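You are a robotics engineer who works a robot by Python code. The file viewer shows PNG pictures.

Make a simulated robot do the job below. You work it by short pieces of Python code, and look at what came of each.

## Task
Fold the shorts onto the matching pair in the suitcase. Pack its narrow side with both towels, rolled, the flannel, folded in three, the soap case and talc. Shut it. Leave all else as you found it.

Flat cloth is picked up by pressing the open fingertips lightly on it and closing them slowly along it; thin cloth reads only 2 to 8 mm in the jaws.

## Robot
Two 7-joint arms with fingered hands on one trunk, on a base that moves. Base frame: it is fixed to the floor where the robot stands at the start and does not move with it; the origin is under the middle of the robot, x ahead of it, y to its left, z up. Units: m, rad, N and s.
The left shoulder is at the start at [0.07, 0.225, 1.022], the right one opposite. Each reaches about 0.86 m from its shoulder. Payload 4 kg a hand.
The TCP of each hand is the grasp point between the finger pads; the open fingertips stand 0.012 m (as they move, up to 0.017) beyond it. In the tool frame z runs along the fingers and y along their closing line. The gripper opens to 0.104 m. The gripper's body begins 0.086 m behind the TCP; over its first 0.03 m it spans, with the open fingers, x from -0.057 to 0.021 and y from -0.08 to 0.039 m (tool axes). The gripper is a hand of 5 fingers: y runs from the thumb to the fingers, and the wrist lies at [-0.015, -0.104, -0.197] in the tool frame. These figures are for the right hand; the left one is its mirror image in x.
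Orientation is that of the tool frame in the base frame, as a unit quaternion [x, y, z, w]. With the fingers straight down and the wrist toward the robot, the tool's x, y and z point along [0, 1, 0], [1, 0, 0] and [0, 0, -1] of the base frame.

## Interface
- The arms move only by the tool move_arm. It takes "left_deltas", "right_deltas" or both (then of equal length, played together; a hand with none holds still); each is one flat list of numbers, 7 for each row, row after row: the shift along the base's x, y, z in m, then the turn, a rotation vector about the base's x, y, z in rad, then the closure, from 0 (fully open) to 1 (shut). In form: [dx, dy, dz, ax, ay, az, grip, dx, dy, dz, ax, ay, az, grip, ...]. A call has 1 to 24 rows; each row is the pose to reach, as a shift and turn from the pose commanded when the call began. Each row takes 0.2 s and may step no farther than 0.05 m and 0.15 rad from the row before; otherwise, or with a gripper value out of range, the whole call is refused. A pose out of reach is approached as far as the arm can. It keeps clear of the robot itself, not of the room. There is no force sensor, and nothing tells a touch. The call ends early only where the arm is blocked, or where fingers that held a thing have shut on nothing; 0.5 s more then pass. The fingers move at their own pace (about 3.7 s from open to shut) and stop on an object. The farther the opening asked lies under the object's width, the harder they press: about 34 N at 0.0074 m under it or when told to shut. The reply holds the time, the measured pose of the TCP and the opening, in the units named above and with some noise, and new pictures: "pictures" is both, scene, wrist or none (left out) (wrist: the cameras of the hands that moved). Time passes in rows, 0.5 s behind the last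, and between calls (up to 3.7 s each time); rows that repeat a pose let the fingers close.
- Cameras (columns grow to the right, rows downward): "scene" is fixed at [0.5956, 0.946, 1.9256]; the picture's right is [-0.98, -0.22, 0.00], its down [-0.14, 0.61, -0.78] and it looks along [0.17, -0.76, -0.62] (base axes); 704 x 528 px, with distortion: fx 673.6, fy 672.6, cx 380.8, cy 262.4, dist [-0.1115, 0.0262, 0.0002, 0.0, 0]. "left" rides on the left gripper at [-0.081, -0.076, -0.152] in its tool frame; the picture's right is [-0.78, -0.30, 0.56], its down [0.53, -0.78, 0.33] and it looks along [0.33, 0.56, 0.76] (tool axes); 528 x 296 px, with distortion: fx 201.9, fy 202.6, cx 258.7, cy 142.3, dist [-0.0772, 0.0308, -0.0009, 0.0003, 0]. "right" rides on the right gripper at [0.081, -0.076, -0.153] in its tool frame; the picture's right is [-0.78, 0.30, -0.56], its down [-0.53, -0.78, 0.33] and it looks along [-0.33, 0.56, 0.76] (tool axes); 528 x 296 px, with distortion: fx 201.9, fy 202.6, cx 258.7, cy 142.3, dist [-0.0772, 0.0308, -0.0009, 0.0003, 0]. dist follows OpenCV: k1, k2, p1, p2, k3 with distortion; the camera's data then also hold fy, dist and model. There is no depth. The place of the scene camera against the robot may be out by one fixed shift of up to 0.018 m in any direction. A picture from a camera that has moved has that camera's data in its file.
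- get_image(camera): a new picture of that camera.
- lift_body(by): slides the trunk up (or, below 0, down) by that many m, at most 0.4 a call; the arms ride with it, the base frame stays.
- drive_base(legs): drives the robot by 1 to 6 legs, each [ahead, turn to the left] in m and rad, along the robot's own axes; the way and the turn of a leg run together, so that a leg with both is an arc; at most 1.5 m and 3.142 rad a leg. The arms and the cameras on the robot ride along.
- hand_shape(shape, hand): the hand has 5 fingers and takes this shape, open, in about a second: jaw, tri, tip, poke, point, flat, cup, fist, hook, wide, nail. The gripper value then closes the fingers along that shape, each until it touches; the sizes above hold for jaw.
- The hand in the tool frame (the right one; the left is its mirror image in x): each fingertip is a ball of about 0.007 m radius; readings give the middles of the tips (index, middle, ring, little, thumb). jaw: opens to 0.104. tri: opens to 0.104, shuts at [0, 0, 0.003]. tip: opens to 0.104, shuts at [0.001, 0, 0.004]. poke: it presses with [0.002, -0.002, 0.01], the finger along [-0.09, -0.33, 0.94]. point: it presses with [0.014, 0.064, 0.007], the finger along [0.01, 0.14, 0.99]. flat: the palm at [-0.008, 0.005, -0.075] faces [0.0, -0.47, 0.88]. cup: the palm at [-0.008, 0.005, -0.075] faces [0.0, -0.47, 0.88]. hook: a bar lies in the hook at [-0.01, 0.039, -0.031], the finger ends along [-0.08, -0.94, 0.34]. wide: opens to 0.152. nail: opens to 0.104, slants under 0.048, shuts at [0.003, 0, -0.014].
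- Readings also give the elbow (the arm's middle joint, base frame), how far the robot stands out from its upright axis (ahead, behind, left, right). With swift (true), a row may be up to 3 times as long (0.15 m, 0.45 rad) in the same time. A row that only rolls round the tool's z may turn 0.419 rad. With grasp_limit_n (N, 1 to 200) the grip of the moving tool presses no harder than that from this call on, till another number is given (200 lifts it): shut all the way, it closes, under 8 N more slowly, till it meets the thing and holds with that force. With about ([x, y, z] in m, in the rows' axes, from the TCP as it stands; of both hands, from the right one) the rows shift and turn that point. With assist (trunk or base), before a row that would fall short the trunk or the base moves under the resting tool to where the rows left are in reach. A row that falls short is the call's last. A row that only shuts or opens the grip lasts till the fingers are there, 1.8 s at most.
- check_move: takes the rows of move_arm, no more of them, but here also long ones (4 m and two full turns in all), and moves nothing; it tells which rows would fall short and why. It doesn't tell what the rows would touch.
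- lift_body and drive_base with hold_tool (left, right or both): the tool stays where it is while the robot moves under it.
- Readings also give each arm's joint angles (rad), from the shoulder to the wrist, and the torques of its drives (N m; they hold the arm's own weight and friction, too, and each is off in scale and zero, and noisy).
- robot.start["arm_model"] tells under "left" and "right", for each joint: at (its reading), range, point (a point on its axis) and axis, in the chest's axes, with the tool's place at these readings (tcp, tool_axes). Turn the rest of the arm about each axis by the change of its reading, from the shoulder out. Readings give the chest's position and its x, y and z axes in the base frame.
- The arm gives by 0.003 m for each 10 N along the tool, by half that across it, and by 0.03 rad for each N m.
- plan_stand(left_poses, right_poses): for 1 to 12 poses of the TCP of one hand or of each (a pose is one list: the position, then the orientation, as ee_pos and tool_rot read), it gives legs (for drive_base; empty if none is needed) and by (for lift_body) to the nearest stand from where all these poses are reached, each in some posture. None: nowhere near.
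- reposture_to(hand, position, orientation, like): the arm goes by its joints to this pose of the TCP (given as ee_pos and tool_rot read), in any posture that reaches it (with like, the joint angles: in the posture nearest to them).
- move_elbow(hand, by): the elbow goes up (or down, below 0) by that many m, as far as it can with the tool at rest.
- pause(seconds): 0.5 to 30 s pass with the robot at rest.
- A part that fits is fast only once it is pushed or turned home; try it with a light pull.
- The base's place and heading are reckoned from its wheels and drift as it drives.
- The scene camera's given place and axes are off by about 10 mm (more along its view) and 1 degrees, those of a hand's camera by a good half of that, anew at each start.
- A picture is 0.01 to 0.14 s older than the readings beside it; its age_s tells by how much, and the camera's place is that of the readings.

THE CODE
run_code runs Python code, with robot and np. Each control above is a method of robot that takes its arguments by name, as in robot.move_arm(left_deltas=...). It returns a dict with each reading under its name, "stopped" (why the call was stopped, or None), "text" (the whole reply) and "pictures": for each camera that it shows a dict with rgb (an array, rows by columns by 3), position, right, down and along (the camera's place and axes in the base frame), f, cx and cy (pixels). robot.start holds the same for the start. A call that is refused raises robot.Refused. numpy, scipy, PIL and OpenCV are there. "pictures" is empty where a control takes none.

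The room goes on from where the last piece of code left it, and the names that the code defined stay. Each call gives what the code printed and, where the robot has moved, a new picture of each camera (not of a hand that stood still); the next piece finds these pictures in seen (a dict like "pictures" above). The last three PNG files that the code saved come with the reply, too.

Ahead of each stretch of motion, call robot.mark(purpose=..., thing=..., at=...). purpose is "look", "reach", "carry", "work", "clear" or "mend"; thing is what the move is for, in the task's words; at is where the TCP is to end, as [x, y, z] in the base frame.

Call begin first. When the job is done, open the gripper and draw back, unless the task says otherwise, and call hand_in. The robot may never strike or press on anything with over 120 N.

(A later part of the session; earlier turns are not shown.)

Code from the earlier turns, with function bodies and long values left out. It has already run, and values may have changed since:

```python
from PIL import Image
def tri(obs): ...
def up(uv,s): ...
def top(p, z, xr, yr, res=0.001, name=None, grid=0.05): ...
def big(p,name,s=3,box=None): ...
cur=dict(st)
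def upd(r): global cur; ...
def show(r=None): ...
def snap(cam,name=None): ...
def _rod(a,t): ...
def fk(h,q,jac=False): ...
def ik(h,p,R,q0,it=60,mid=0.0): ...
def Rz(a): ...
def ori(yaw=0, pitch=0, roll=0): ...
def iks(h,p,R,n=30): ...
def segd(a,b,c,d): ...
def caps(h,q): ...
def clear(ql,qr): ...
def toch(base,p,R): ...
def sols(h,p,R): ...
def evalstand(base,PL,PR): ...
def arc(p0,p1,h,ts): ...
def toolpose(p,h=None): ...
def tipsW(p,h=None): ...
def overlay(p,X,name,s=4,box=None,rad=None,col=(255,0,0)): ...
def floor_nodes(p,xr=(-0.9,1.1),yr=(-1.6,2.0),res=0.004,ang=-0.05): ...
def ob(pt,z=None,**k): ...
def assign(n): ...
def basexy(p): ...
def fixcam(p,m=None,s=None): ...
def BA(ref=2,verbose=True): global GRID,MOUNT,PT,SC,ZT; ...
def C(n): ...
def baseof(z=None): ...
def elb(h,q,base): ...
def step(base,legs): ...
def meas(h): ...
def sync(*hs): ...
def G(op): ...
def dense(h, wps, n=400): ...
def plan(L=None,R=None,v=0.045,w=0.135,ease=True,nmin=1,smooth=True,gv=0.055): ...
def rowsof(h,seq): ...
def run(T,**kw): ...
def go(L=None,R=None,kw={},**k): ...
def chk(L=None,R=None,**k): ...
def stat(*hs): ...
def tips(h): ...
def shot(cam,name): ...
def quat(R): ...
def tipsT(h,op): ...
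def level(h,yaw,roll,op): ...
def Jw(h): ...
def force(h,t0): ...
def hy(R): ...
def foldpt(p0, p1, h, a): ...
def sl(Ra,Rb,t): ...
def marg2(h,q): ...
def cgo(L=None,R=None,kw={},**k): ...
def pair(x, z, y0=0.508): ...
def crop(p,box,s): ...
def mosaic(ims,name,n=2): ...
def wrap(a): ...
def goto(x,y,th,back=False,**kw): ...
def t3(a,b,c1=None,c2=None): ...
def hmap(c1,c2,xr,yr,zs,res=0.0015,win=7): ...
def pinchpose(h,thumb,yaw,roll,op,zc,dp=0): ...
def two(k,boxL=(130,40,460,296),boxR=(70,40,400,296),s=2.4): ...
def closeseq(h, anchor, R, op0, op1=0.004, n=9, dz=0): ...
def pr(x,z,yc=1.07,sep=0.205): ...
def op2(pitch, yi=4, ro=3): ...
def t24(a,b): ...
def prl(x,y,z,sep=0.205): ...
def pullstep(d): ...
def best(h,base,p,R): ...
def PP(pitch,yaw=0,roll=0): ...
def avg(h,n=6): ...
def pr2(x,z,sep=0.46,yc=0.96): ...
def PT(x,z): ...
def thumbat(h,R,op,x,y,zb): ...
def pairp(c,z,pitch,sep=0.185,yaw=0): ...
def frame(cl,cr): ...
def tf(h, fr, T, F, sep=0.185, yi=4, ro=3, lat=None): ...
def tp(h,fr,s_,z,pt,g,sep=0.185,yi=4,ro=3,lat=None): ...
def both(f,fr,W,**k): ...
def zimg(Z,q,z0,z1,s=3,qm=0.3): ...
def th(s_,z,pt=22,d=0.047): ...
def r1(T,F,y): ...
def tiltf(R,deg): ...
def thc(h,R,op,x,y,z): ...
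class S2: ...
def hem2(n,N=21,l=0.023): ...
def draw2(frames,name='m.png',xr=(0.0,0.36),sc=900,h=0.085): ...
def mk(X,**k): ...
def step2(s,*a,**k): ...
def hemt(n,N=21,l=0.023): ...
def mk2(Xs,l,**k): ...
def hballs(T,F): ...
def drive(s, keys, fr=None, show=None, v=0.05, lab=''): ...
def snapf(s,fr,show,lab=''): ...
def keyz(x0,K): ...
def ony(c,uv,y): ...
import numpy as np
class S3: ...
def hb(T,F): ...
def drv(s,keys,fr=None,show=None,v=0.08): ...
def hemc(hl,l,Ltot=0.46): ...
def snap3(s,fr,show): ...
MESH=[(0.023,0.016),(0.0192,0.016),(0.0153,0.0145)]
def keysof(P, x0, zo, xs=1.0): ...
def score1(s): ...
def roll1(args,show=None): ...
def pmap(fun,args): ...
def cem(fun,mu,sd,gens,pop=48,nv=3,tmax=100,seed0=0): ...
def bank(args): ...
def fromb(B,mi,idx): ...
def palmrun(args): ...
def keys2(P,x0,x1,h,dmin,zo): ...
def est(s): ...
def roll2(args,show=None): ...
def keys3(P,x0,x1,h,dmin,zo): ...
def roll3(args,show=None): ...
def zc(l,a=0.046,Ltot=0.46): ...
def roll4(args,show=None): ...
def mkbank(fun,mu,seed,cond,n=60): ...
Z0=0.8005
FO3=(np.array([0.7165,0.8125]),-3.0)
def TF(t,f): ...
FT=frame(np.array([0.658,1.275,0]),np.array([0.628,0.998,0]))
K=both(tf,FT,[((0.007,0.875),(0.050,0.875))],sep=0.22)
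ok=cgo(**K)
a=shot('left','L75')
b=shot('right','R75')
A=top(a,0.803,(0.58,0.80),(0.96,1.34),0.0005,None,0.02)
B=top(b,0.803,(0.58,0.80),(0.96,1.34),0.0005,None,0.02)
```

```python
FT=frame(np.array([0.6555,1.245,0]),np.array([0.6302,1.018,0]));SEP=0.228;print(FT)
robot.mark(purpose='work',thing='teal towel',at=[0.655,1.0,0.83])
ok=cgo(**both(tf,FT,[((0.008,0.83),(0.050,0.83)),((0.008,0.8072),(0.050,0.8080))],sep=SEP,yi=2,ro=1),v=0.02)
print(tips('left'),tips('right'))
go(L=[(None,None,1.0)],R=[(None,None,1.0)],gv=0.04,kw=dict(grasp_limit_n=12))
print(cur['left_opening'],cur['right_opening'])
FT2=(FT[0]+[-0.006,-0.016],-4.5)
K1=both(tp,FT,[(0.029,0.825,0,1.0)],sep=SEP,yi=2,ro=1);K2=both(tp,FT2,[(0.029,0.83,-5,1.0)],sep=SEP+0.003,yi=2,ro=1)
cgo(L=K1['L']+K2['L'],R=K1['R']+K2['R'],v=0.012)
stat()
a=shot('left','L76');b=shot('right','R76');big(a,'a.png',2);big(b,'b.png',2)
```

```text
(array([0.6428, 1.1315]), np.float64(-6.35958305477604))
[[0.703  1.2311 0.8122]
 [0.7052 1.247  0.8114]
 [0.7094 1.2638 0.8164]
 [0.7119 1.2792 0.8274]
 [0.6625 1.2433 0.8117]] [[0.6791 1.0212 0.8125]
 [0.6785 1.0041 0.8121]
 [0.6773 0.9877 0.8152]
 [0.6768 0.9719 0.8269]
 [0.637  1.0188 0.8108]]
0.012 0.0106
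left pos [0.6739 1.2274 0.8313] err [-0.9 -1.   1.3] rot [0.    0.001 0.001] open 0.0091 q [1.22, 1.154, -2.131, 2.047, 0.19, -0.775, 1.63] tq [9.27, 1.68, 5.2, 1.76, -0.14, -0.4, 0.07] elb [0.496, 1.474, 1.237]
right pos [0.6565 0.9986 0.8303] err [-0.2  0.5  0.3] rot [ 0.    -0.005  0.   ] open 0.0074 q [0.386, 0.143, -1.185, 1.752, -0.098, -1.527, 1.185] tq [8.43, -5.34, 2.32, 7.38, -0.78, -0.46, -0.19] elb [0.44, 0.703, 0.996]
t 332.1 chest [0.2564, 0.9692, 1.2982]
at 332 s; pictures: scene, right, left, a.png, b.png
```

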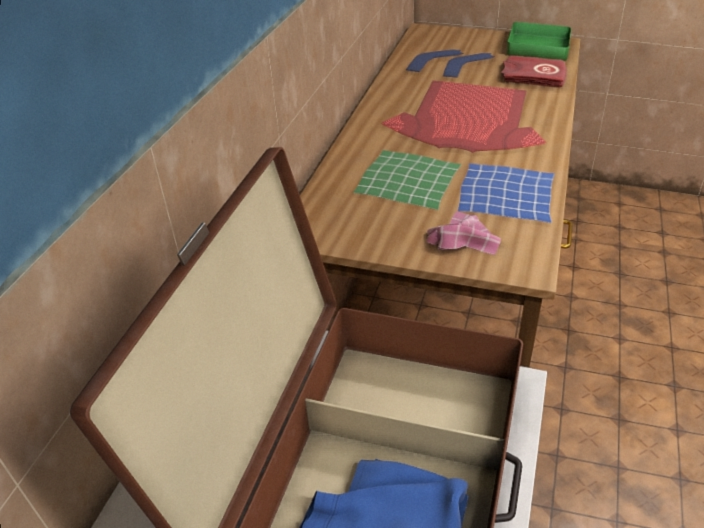

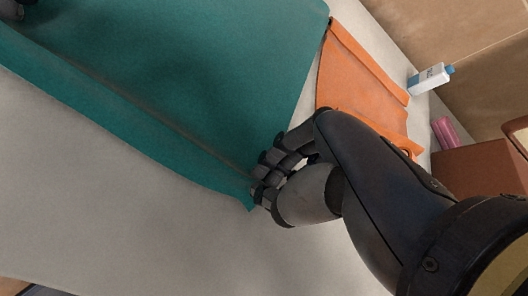

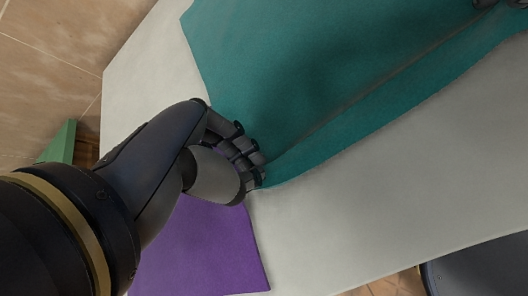

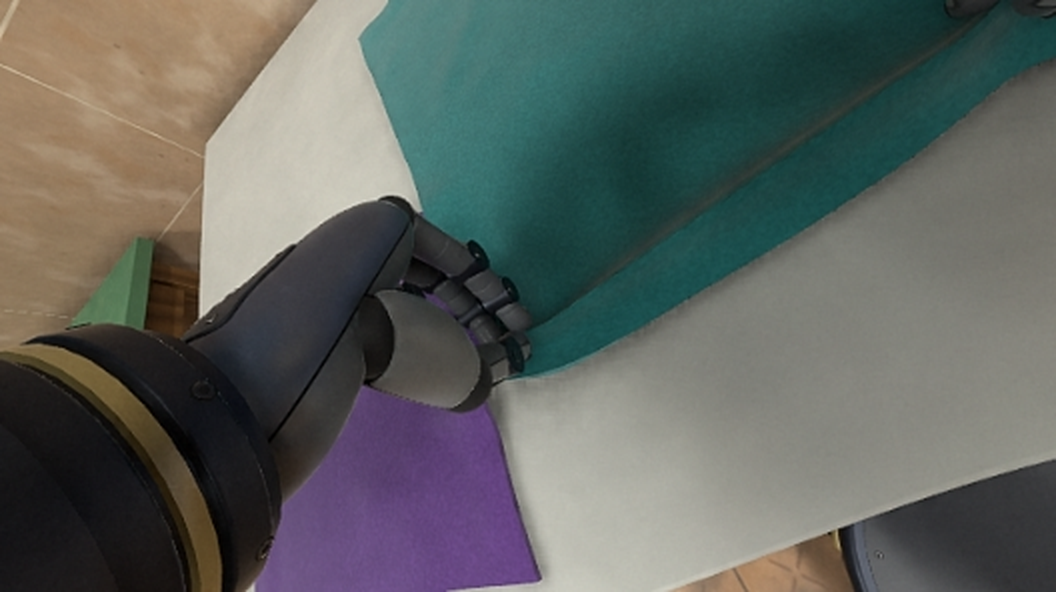

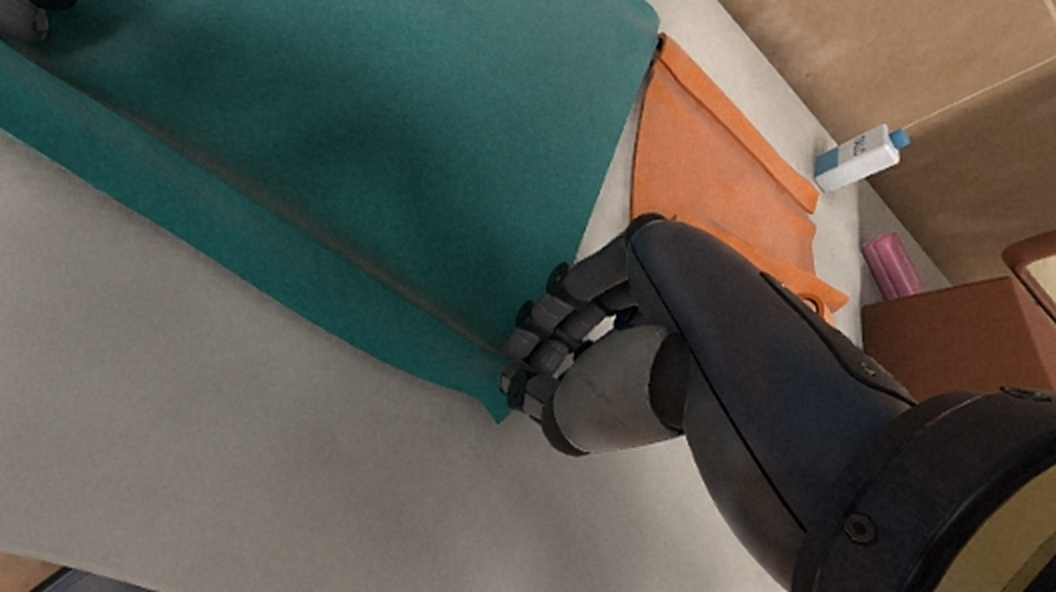

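```python
kw=dict(sep=SEP+0.004,yi=2,ro=1)
K=both(tp,FT2,[(0.040,0.848,-18,1.0),(0.064,0.852,-34,1.0),(0.083,0.842,-43,1.0),(0.090,0.831,-46,1.0)],**kw)
ok=cgo(**K,v=0.014,w=0.11)
stat()
a=shot('left','L77');b=shot('right','R77');big(a,'a.png',2);big(b,'b.png',2)
A=top(a,0.82,(0.64,0.80),(0.94,1.30),0.0004,None,0.02);B=top(b,0.82,(0.64,0.80),(0.94,1.30),0.0004,None,0.02)
Image.fromarray(np.vstack([A,B])).save('m.png')
```

```text
left pos [0.7357 1.2234 0.8321] err [ 0.  -0.7  1.1] rot [-0.002  0.003  0.001] open 0.0091 q [1.36, 0.724, -2.079, 1.299, 1.726, -1.025, 0.503] tq [17.75, 0.68, 5.09, 0.43, -0.23, -0.14, 0.11] elb [0.605, 1.378, 1.234]
right pos [0.7166 0.9943 0.8322] err [-0.9  1.5  1.2] rot [ 0.002  0.004 -0.   ] open 0.0066 q [0.771, -0.072, -0.972, 0.984, 0.724, -1.62, 0.813] tq [13.75, -4.54, 2.15, 6.82, -0.4, -0.69, -0.1] elb [0.55, 0.764, 1.071]
t 334.2 chest [0.2567, 0.9689, 1.2978]
at 334 s; pictures: scene, right, left, a.png, b.png, m.png
```

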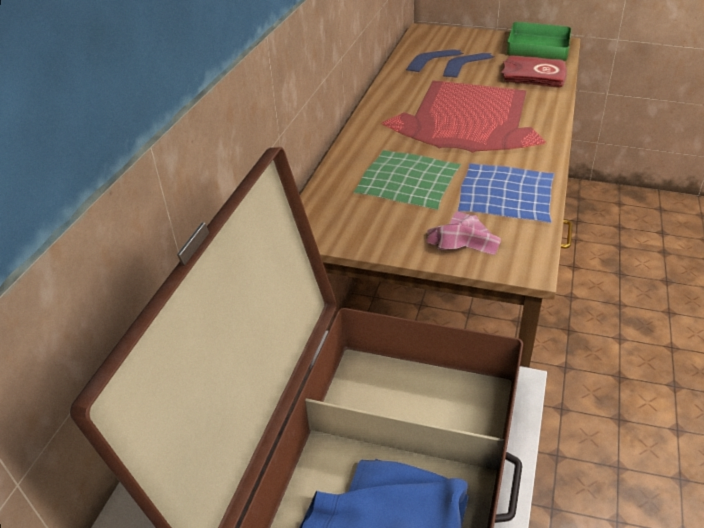

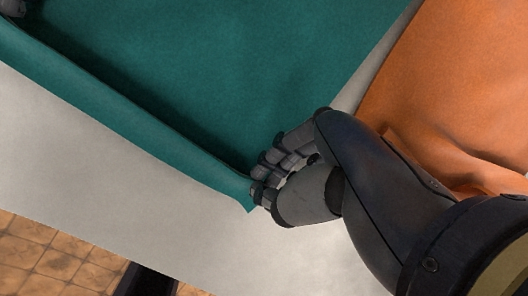

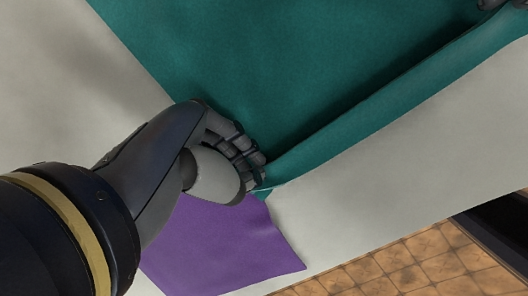

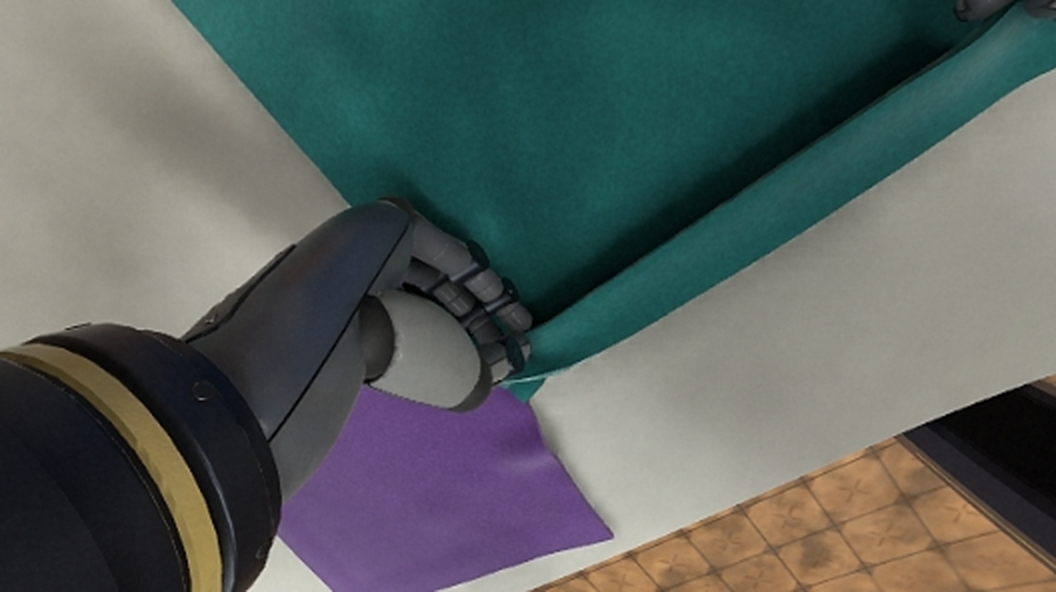

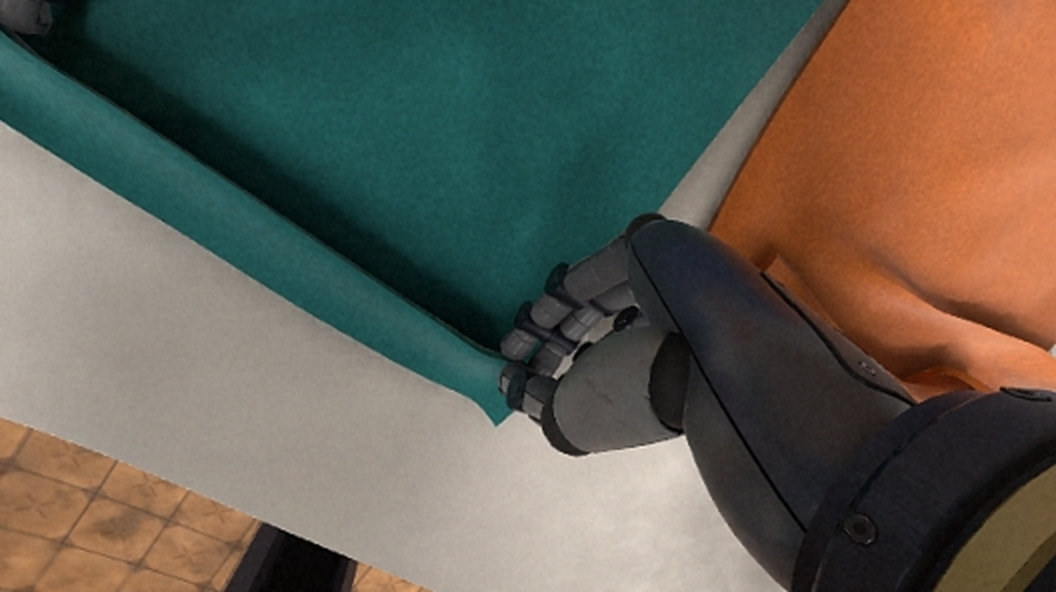

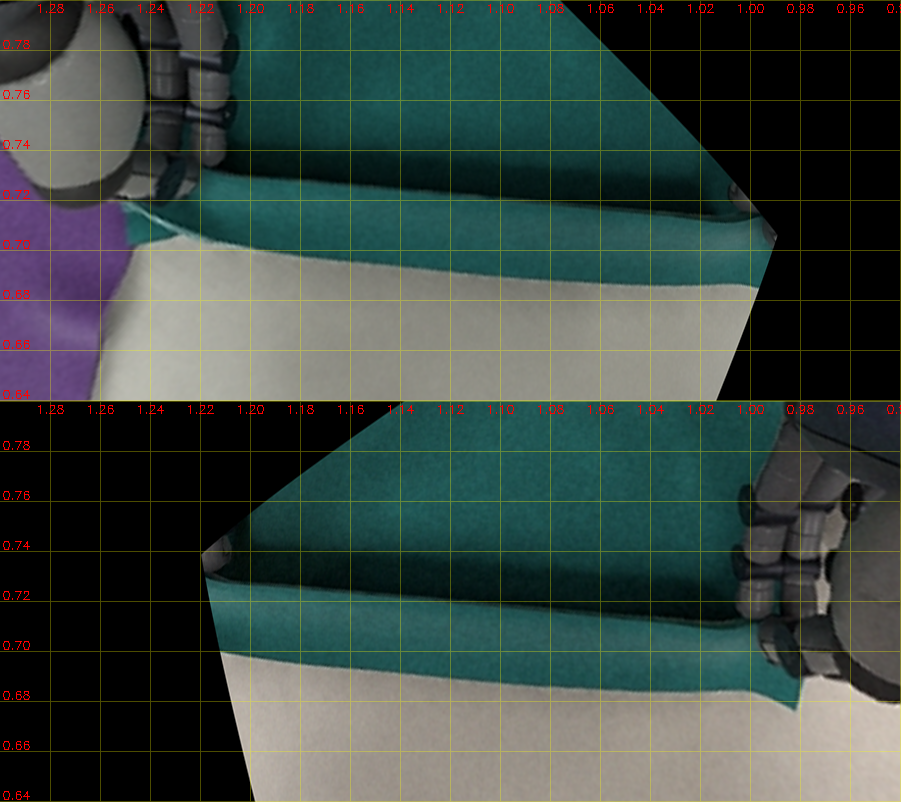

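```python
K=both(tp,FT2,[(0.096,0.829,-46,1.0)],**kw);go(**K,v=0.012)
K=both(tf,FT2,[((0.085,0.843),(0.116,0.820)),((0.07,0.856),(0.122,0.832)),((0.035,0.862),(0.092,0.866))],**kw)
robot.mark(purpose='work',thing='teal towel',at=[float(v) for v in K['R'][-1][0]])
cgo(**K,v=0.02,gv=0.07)
a=shot('left','L78');b=shot('right','R78');big(a,'a.png',2);big(b,'b.png',2)
A=top(a,0.812,(0.62,0.82),(0.94,1.32),0.0004,None,0.02);B=top(b,0.812,(0.62,0.82),(0.94,1.32),0.0004,None,0.02)
Image.fromarray(np.vstack([A,B])).save('m.png')
```

```text
at 338 s; pictures: scene, right, left, a.png, b.png, m.png
```

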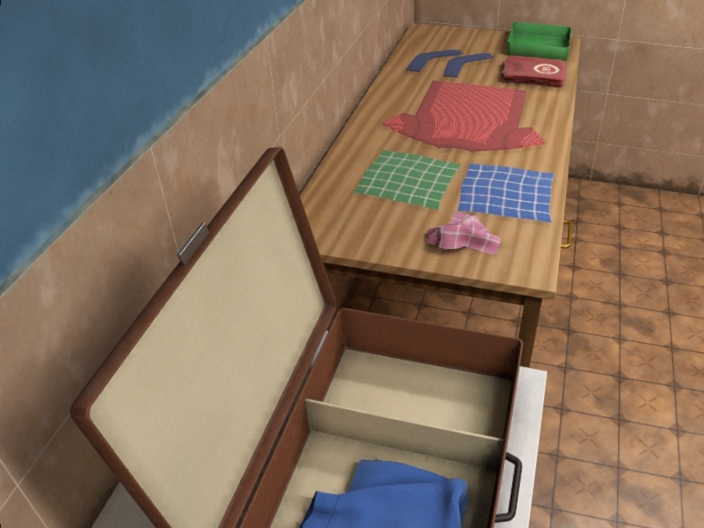

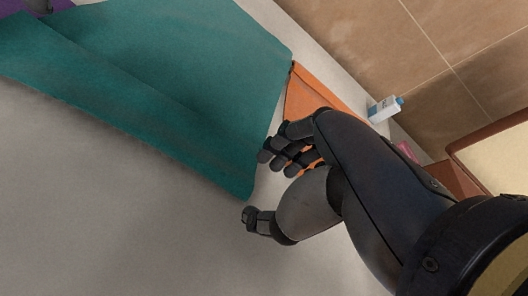

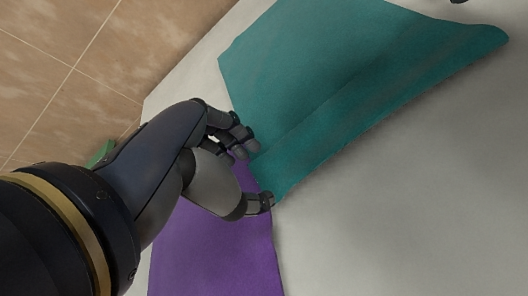

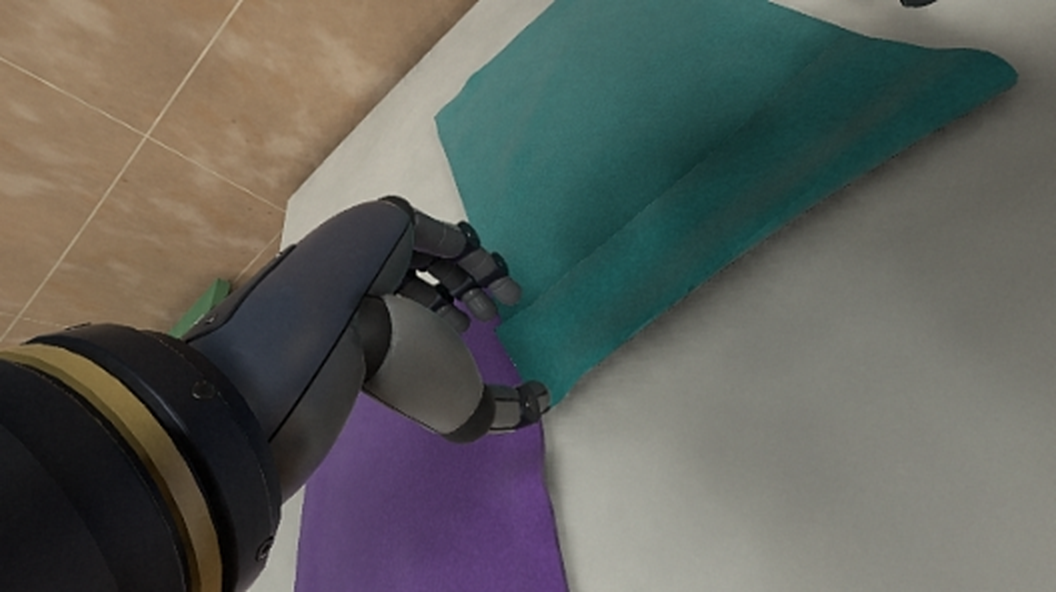

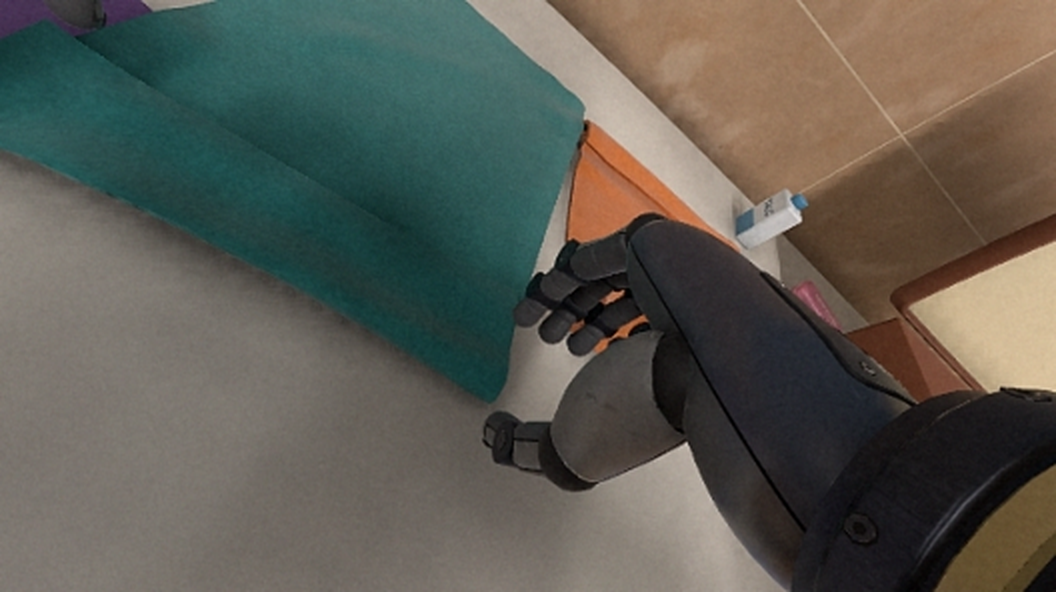

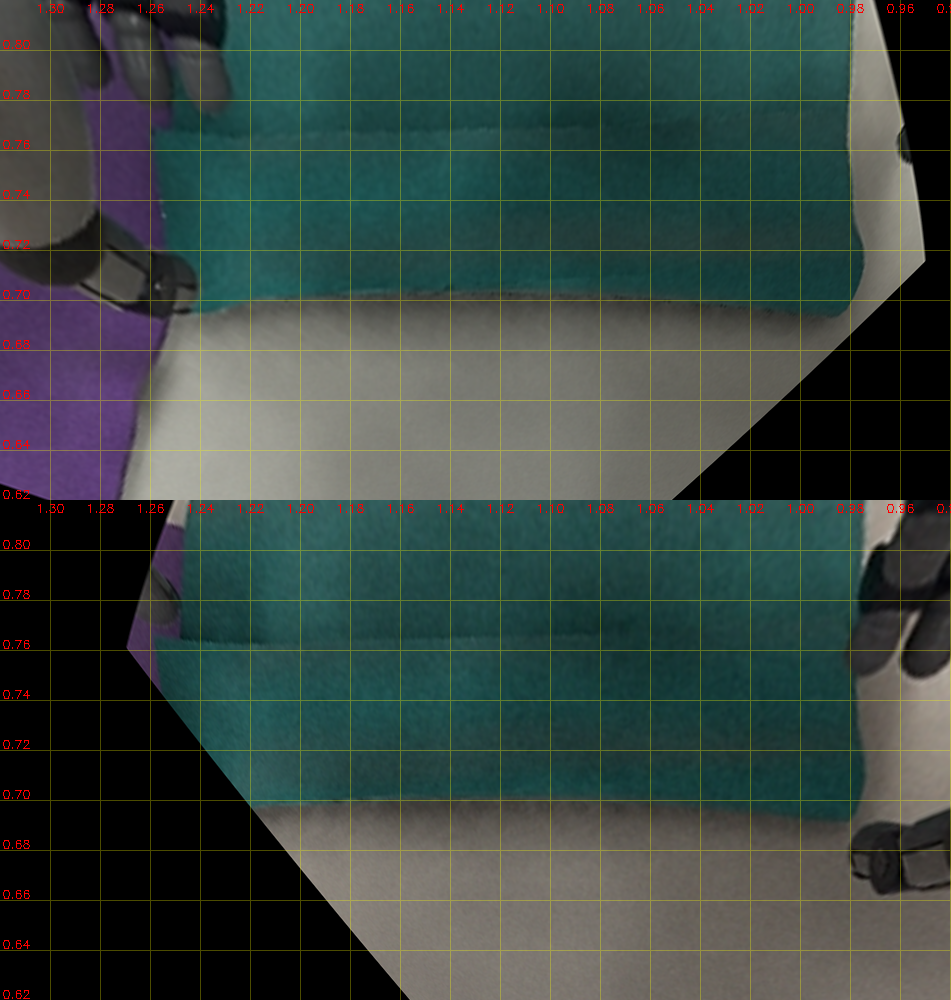

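```python
FT3=(np.array([0.699,1.117]),-1.0);kw=dict(sep=0.21,yi=2,ro=1)
K=both(tf,FT3,[TF((-0.018,0.035),(0.043,0.04)),TF((-0.017,0.0062),(0.043,0.0135))],**kw)
robot.mark(purpose='work',thing='teal towel',at=[float(v) for v in K['R'][-1][0]])
ok=cgo(**K,v=0.02,gv=0.07)
print(tips('left'),tips('right'))
K=both(tf,FT3,[TF((0.010,0.0062),(0.043,0.0135))],**kw);go(**K,v=0.008,gv=0.045)
print(tips('left'),tips('right'))
two(79)
```

```text
[[0.742  1.2128 0.8167]
 [0.7432 1.2291 0.8172]
 [0.7444 1.2476 0.8212]
 [0.7456 1.2615 0.8329]
 [0.6827 1.222  0.8099]] [[0.7386 1.0205 0.8166]
 [0.7406 1.0035 0.8162]
 [0.7398 0.987  0.8203]
 [0.74   0.9711 0.8325]
 [0.6785 1.0118 0.8086]]
[[0.7374 1.2126 0.8155]
 [0.7396 1.2299 0.817 ]
 [0.739  1.2477 0.8183]
 [0.7377 1.2621 0.8307]
 [0.7173 1.2195 0.8142]] [[0.7367 1.019  0.816 ]
 [0.7376 1.002  0.8156]
 [0.7344 0.9864 0.8177]
 [0.7339 0.9695 0.8298]
 [0.7146 1.0149 0.8124]]
at 341 s; pictures: scene, right, left, m.png
```

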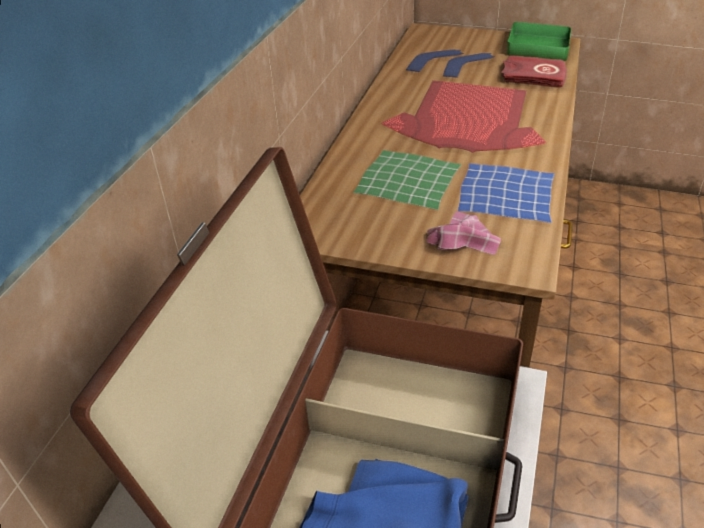

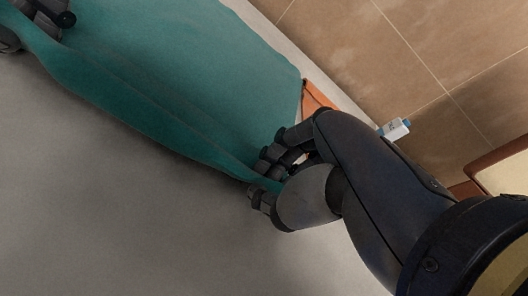

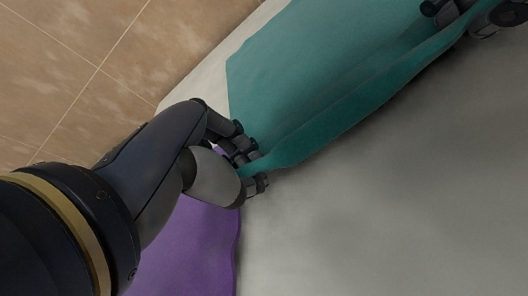

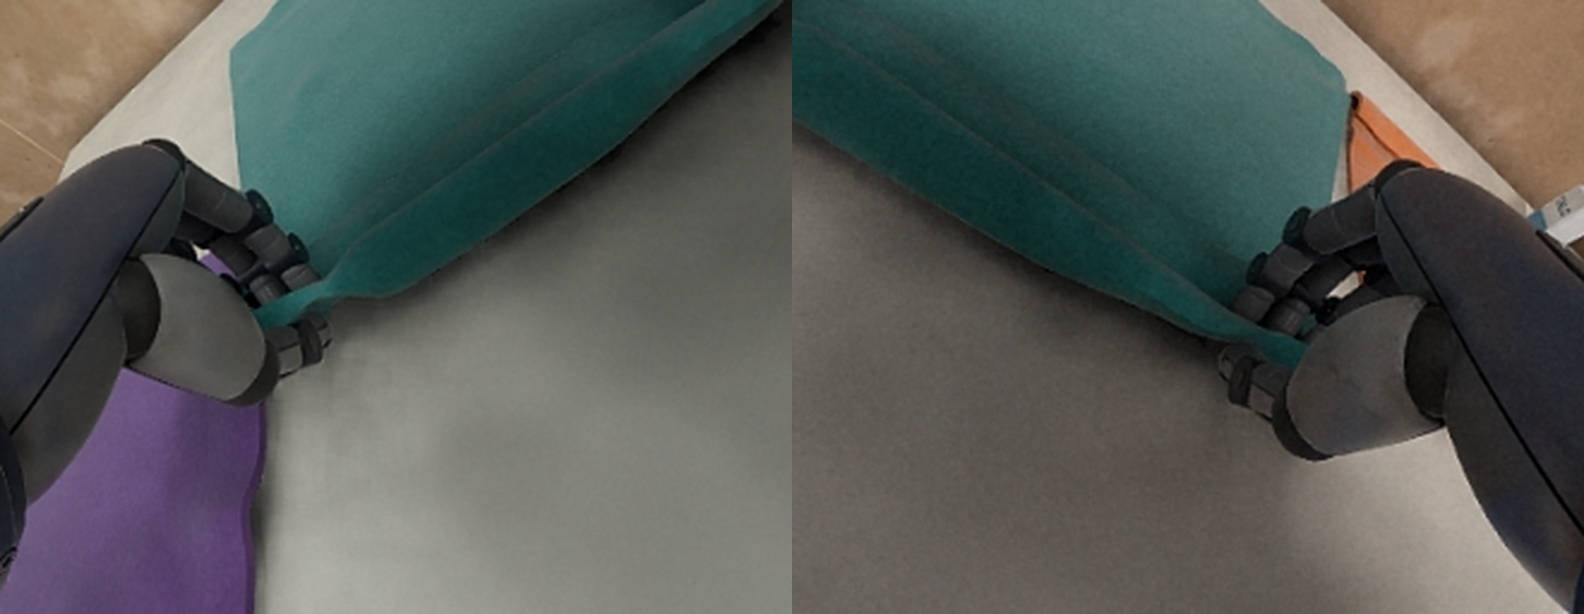

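```python
print(cur['left_opening'],cur['right_opening'])
kw=dict(sep=0.213,yi=2,ro=1)
go(L=[(None,None,1.0)],R=[(None,None,1.0)],gv=0.1,kw=dict(grasp_limit_n=10))
K=both(tp,FT3,[(0.033,Z0+0.032,-10,1.0),(0.051,Z0+0.047,-25,1.0),(0.073,Z0+0.042,-34,1.0),(0.086,Z0+0.029,-38,1.0)],**kw)
ok=cgo(**K,v=0.015,w=0.11)
stat()
a=shot('left','L80');b=shot('right','R80');big(a,'a.png',2);big(b,'b.png',2)
A=top(a,0.815,(0.68,0.86),(0.94,1.30),0.0004,None,0.02);B=top(b,0.815,(0.68,0.86),(0.94,1.30),0.0004,None,0.02)
Image.fromarray(np.vstack([A,B])).save('m.png')
```

```text
0.0163 0.02
left pos [0.7862 1.221  0.8312] err [-0.6 -1.   1.7] rot [0.001 0.002 0.003] open 0.0061 q [1.368, 0.693, -2.068, 1.222, 1.688, -0.927, 0.55] tq [17.6, 0.44, 4.65, -0.05, -0.29, -0.08, 0.12] elb [0.611, 1.369, 1.235]
right pos [0.7825 1.0106 0.8301] err [-0.6  1.6  0.6] rot [-0.002  0.002  0.003] open 0.0126 q [0.997, -0.176, -1.253, 0.644, 0.946, -1.346, 0.726] tq [14.92, -4.08, 2.35, 3.85, -0.57, -0.5, -0.2] elb [0.5889, 0.798, 1.128]
t 345.4 chest [0.2564, 0.9691, 1.2976]
at 345 s; pictures: scene, right, left, a.png, b.png, m.png
```

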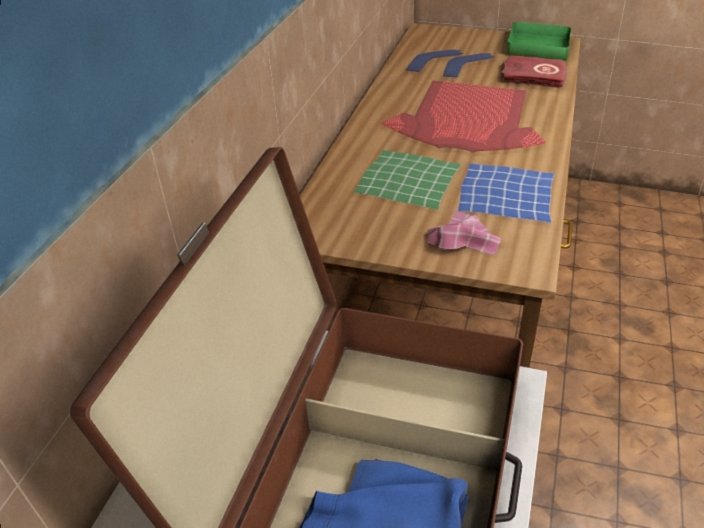

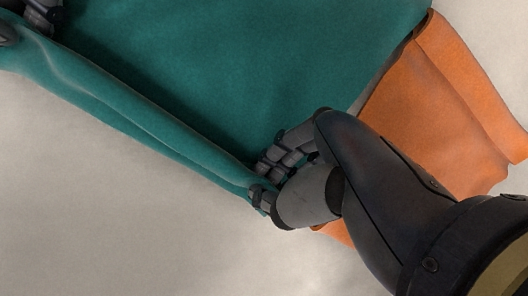

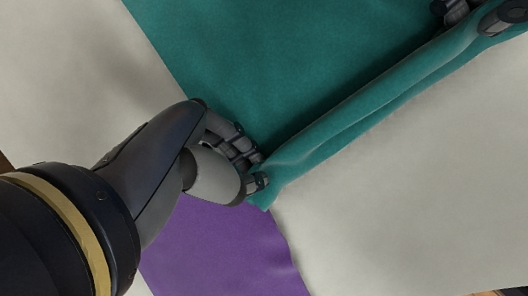

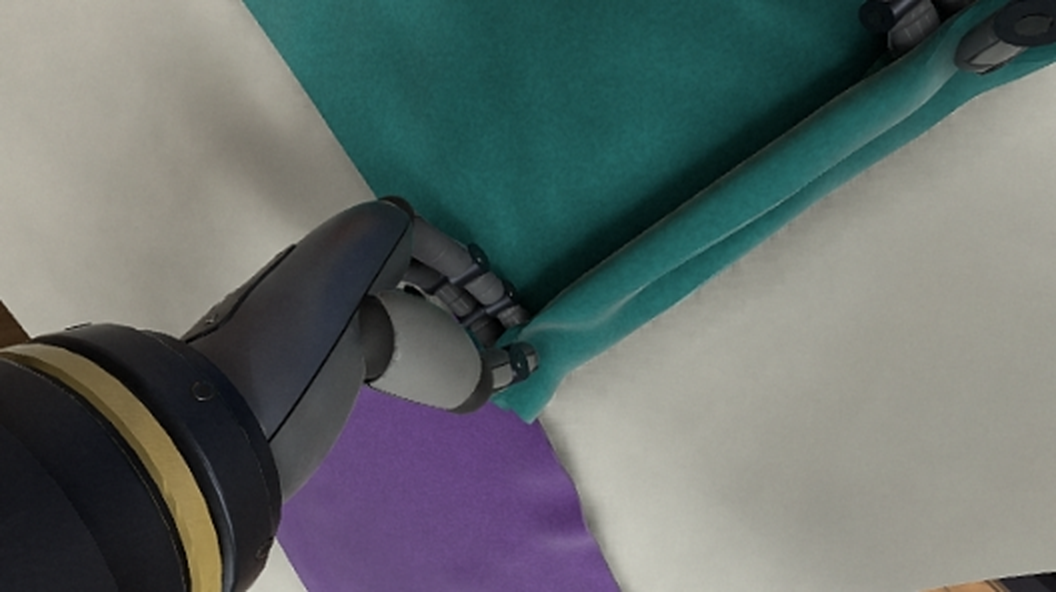

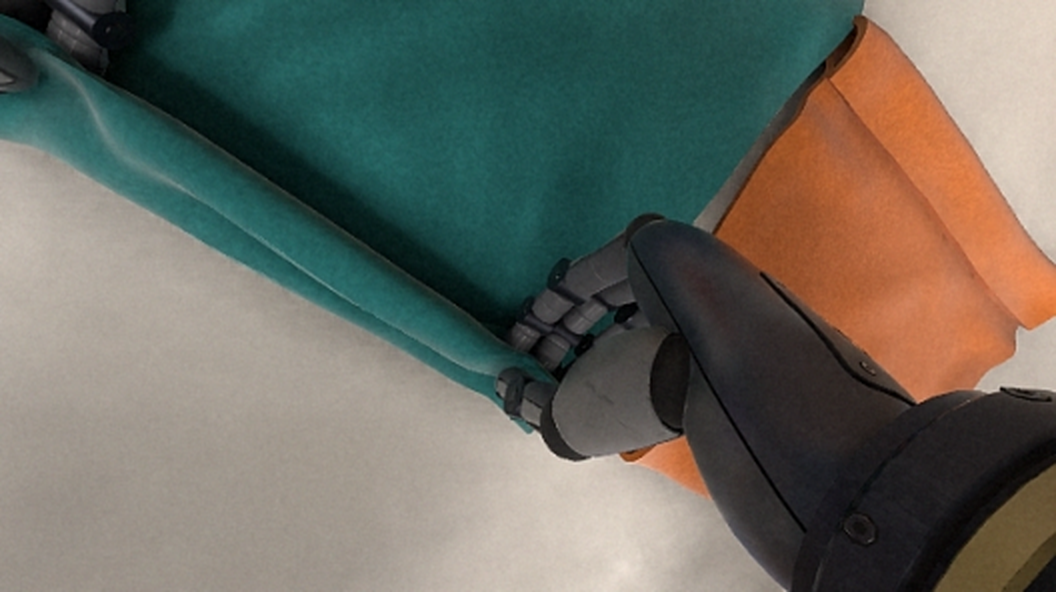

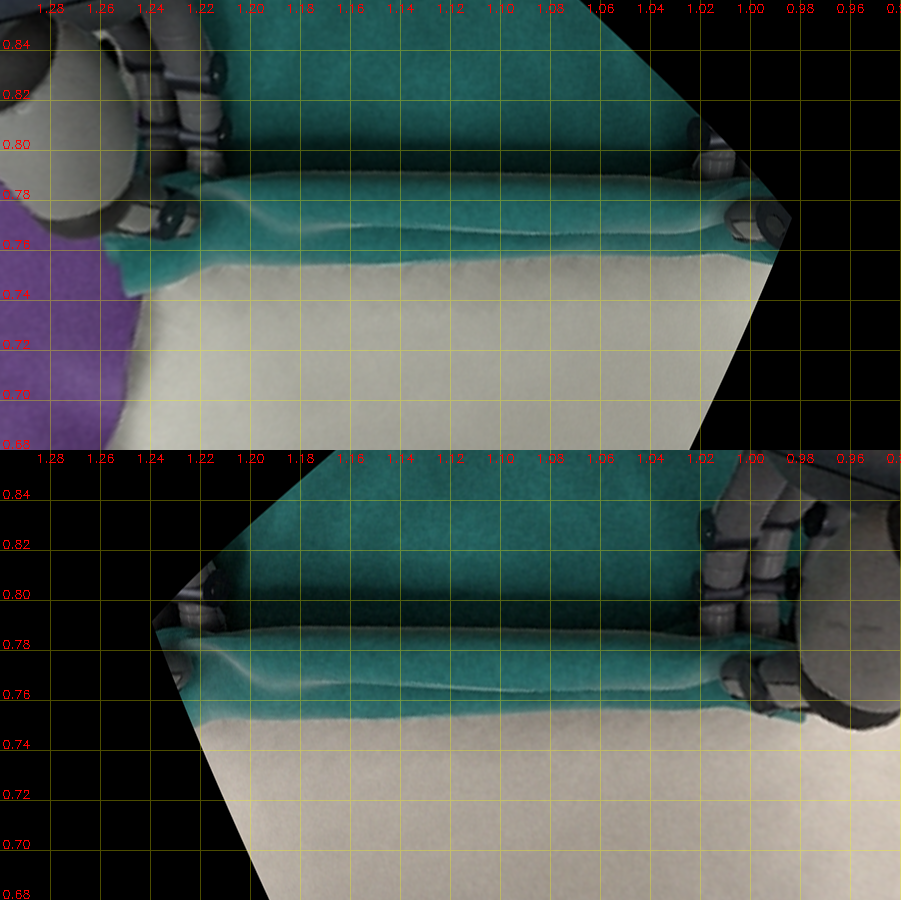

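```python
go(**both(tp,FT3,[(0.093,Z0+0.0275,-35,1.0)],**kw),v=0.012)
K=both(tf,FT3,[TF((0.090,0.029),(0.124,0.019)),TF((0.094,0.0225),(0.142,0.021))],**kw)
ok=cgo(**K,v=0.012,gv=0.06)
two(81)
K=both(tf,FT3,[TF((0.094,0.042),(0.142,0.044)),TF((0.04,0.055),(0.098,0.068))],**kw)
ok=ok and cgo(**K,v=0.018,gv=0.06)
a=shot('left','L82');b=shot('right','R82');big(a,'a.png',2)
A=top(a,0.815,(0.68,0.86),(0.94,1.30),0.0004,None,0.02);B=top(b,0.815,(0.68,0.86),(0.94,1.30),0.0004,None,0.02)
Image.fromarray(np.vstack([A,B])).save('b.png')
```

```text
at 350 s; pictures: scene, right, left, m.png, a.png, b.png
```

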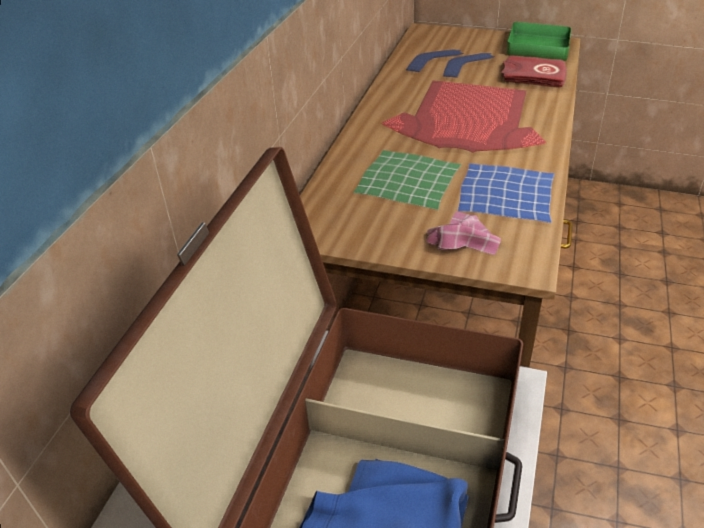

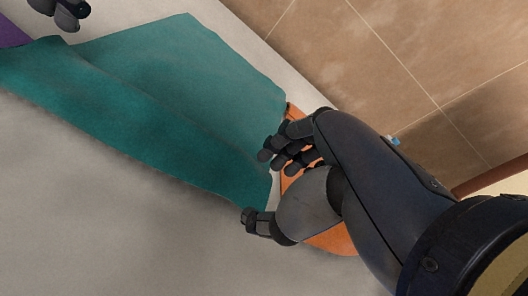

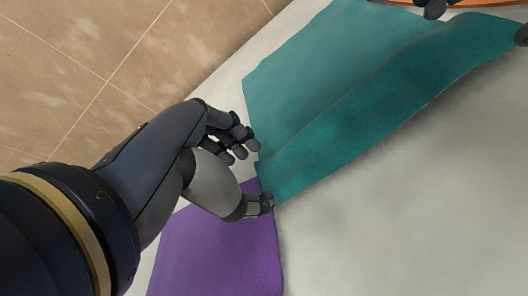

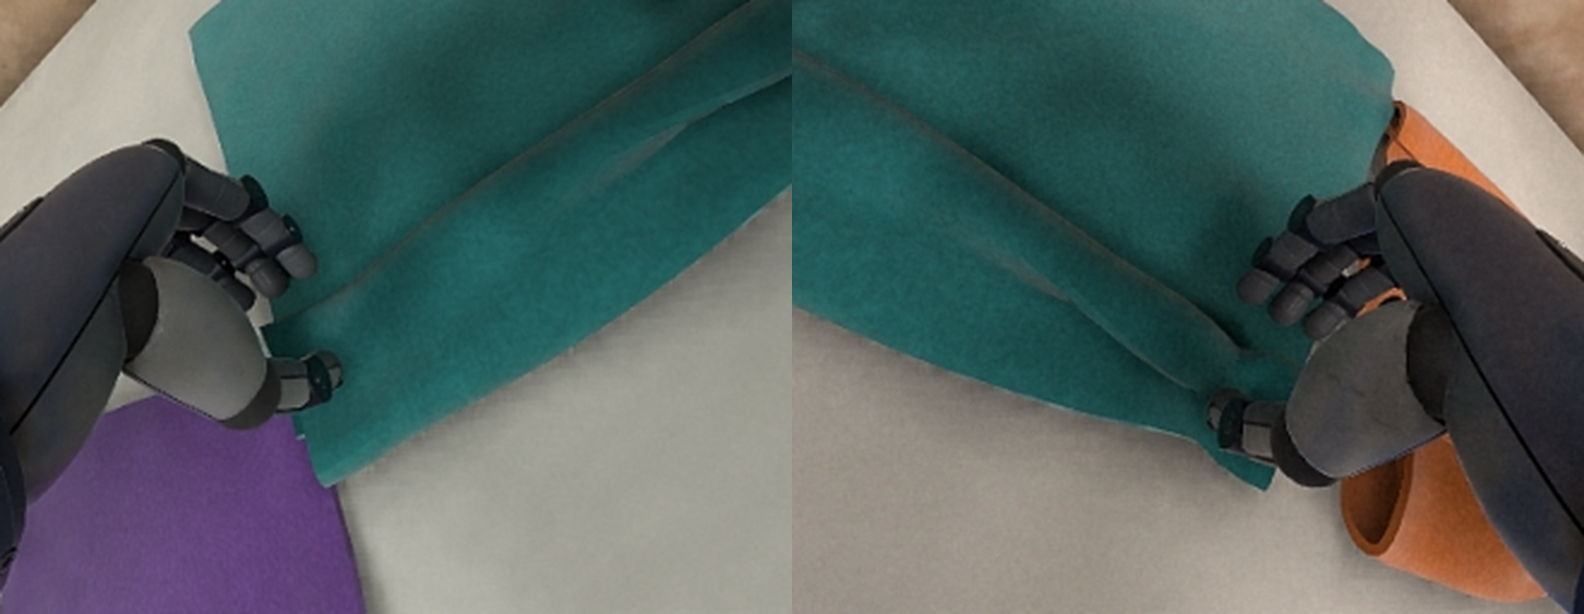

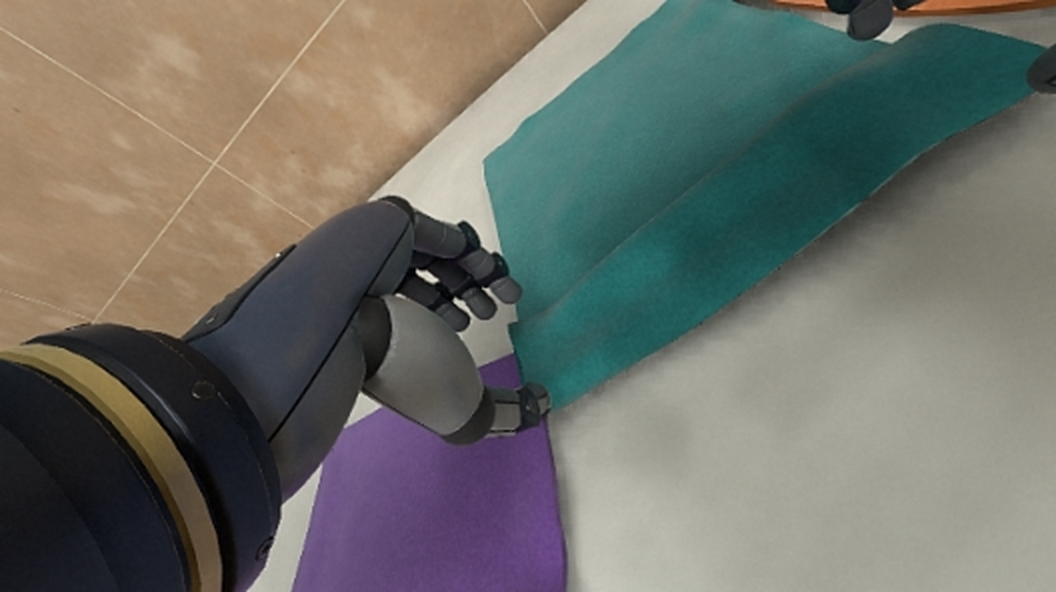

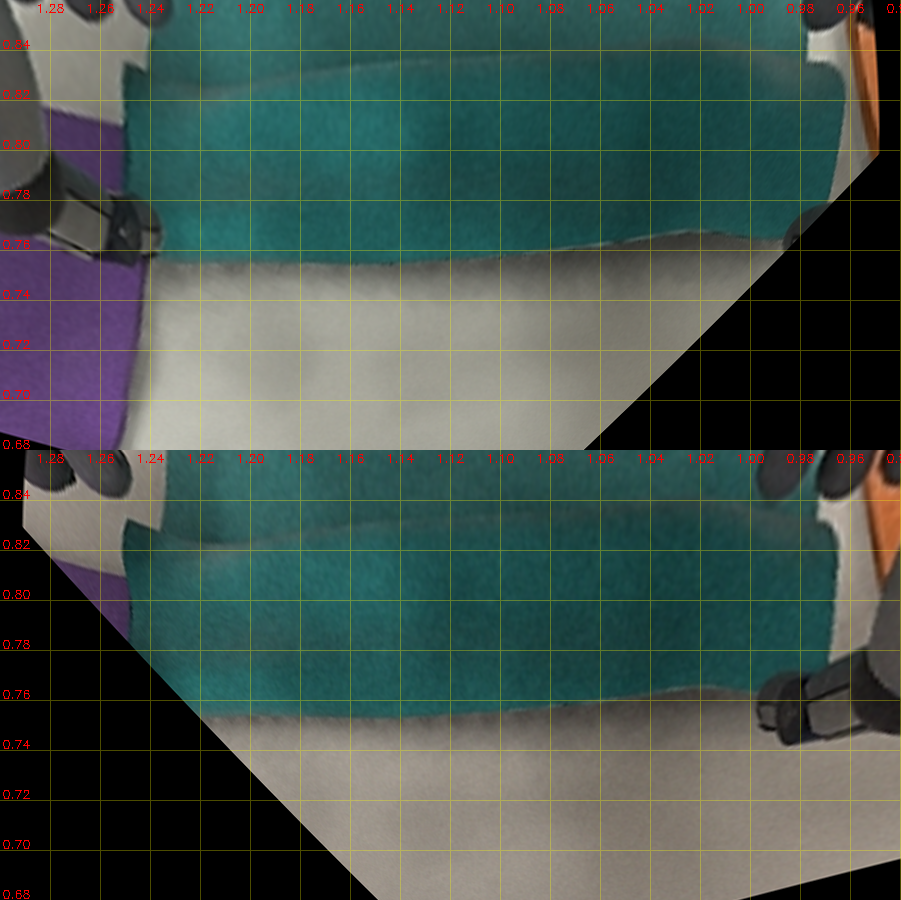

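```python
def realc2(args,show=None):
    P,mi,seed,nv=args;l,Lg=MESH[mi];r=np.random.default_rng(seed)
    hl=r.uniform(0.062,0.074,nv);s=S3([hemc(h,l) for h in hl],l,Lg*r.uniform(0.8,1.02,nv),r.uniform(0.3,0.6,nv),r.uniform(0.5,0.95,nv),r.uniform(0.9,1.3,nv))
    s.settle(0.4);x0=s.core()[0]+r.normal(0,0.002,nv);fr=[[] for _ in show];snap3(s,fr,show);s.x00=x0
    drv(s,keysof(np.repeat(P,nv,0),x0,0*x0),fr,show);s.settle(0.7);snap3(s,fr,show);return fr,s
muR=np.array([[-0.017,0.007,0.06,7],[0.016,0.009,0.024,10],[0.023,0.032,0.019,-10],[0.041,0.049,0.018,-25],[0.063,0.046,0.018,-34],[0.084,0.032,0.018,-36],[0.090,0.029,0.035,-16],[0.094,0.0225,0.048,-2]])
FR=[]
for mi in range(3):
    fr,s=realc2((muR[None],mi,3,12),range(3));FR+=fr;x0,x1,h,rem=s.core();print((x0-s.x00).round(3),(x1-x0).round(3),s.turns().round(2))
draw2(FR,'m.png',xr=(0.05,0.22),sc=800,h=0.08)
BR=mkbank(realc2,muR,7,lambda s:(s.turns()>0.9)&(s.core()[1]-s.core()[0]>0.056),n=120)
```

```text
[0.065 0.063 0.062 0.027 0.066 0.063 0.066 0.066 0.064 0.064 0.066 0.065] [0.066 0.062 0.049 0.072 0.062 0.061 0.062 0.059 0.056 0.061 0.06  0.054] [1.   1.   0.61 0.5  1.   1.   1.   1.   1.   1.   1.   1.  ]
[0.058 0.058 0.046 0.049 0.059 0.044 0.046 0.059 0.058 0.05  0.059 0.058] [0.053 0.05  0.052 0.048 0.058 0.053 0.053 0.057 0.059 0.047 0.057 0.058] [1. 1. 1. 1. 1. 1. 1. 1. 1. 1. 1. 1.]
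[0.049 0.05  0.062 0.066 0.049 0.051 0.058 0.049 0.059 0.065 0.057 0.066] [0.072 0.069 0.07  0.054 0.07  0.069 0.074 0.069 0.04  0.07  0.072 0.047] [1.   1.   1.   0.51 1.   1.   1.   1.   0.82 1.   1.   0.89]
[(49, 1.0, 1.0, 0.062, 0.022, 0.366), (40, 1.001, 1.001, 0.058, 0.015, 0.367), (59, 1.001, 1.001, 0.07, 0.019, 0.346)]
at 350 s; pictures: m.png
```

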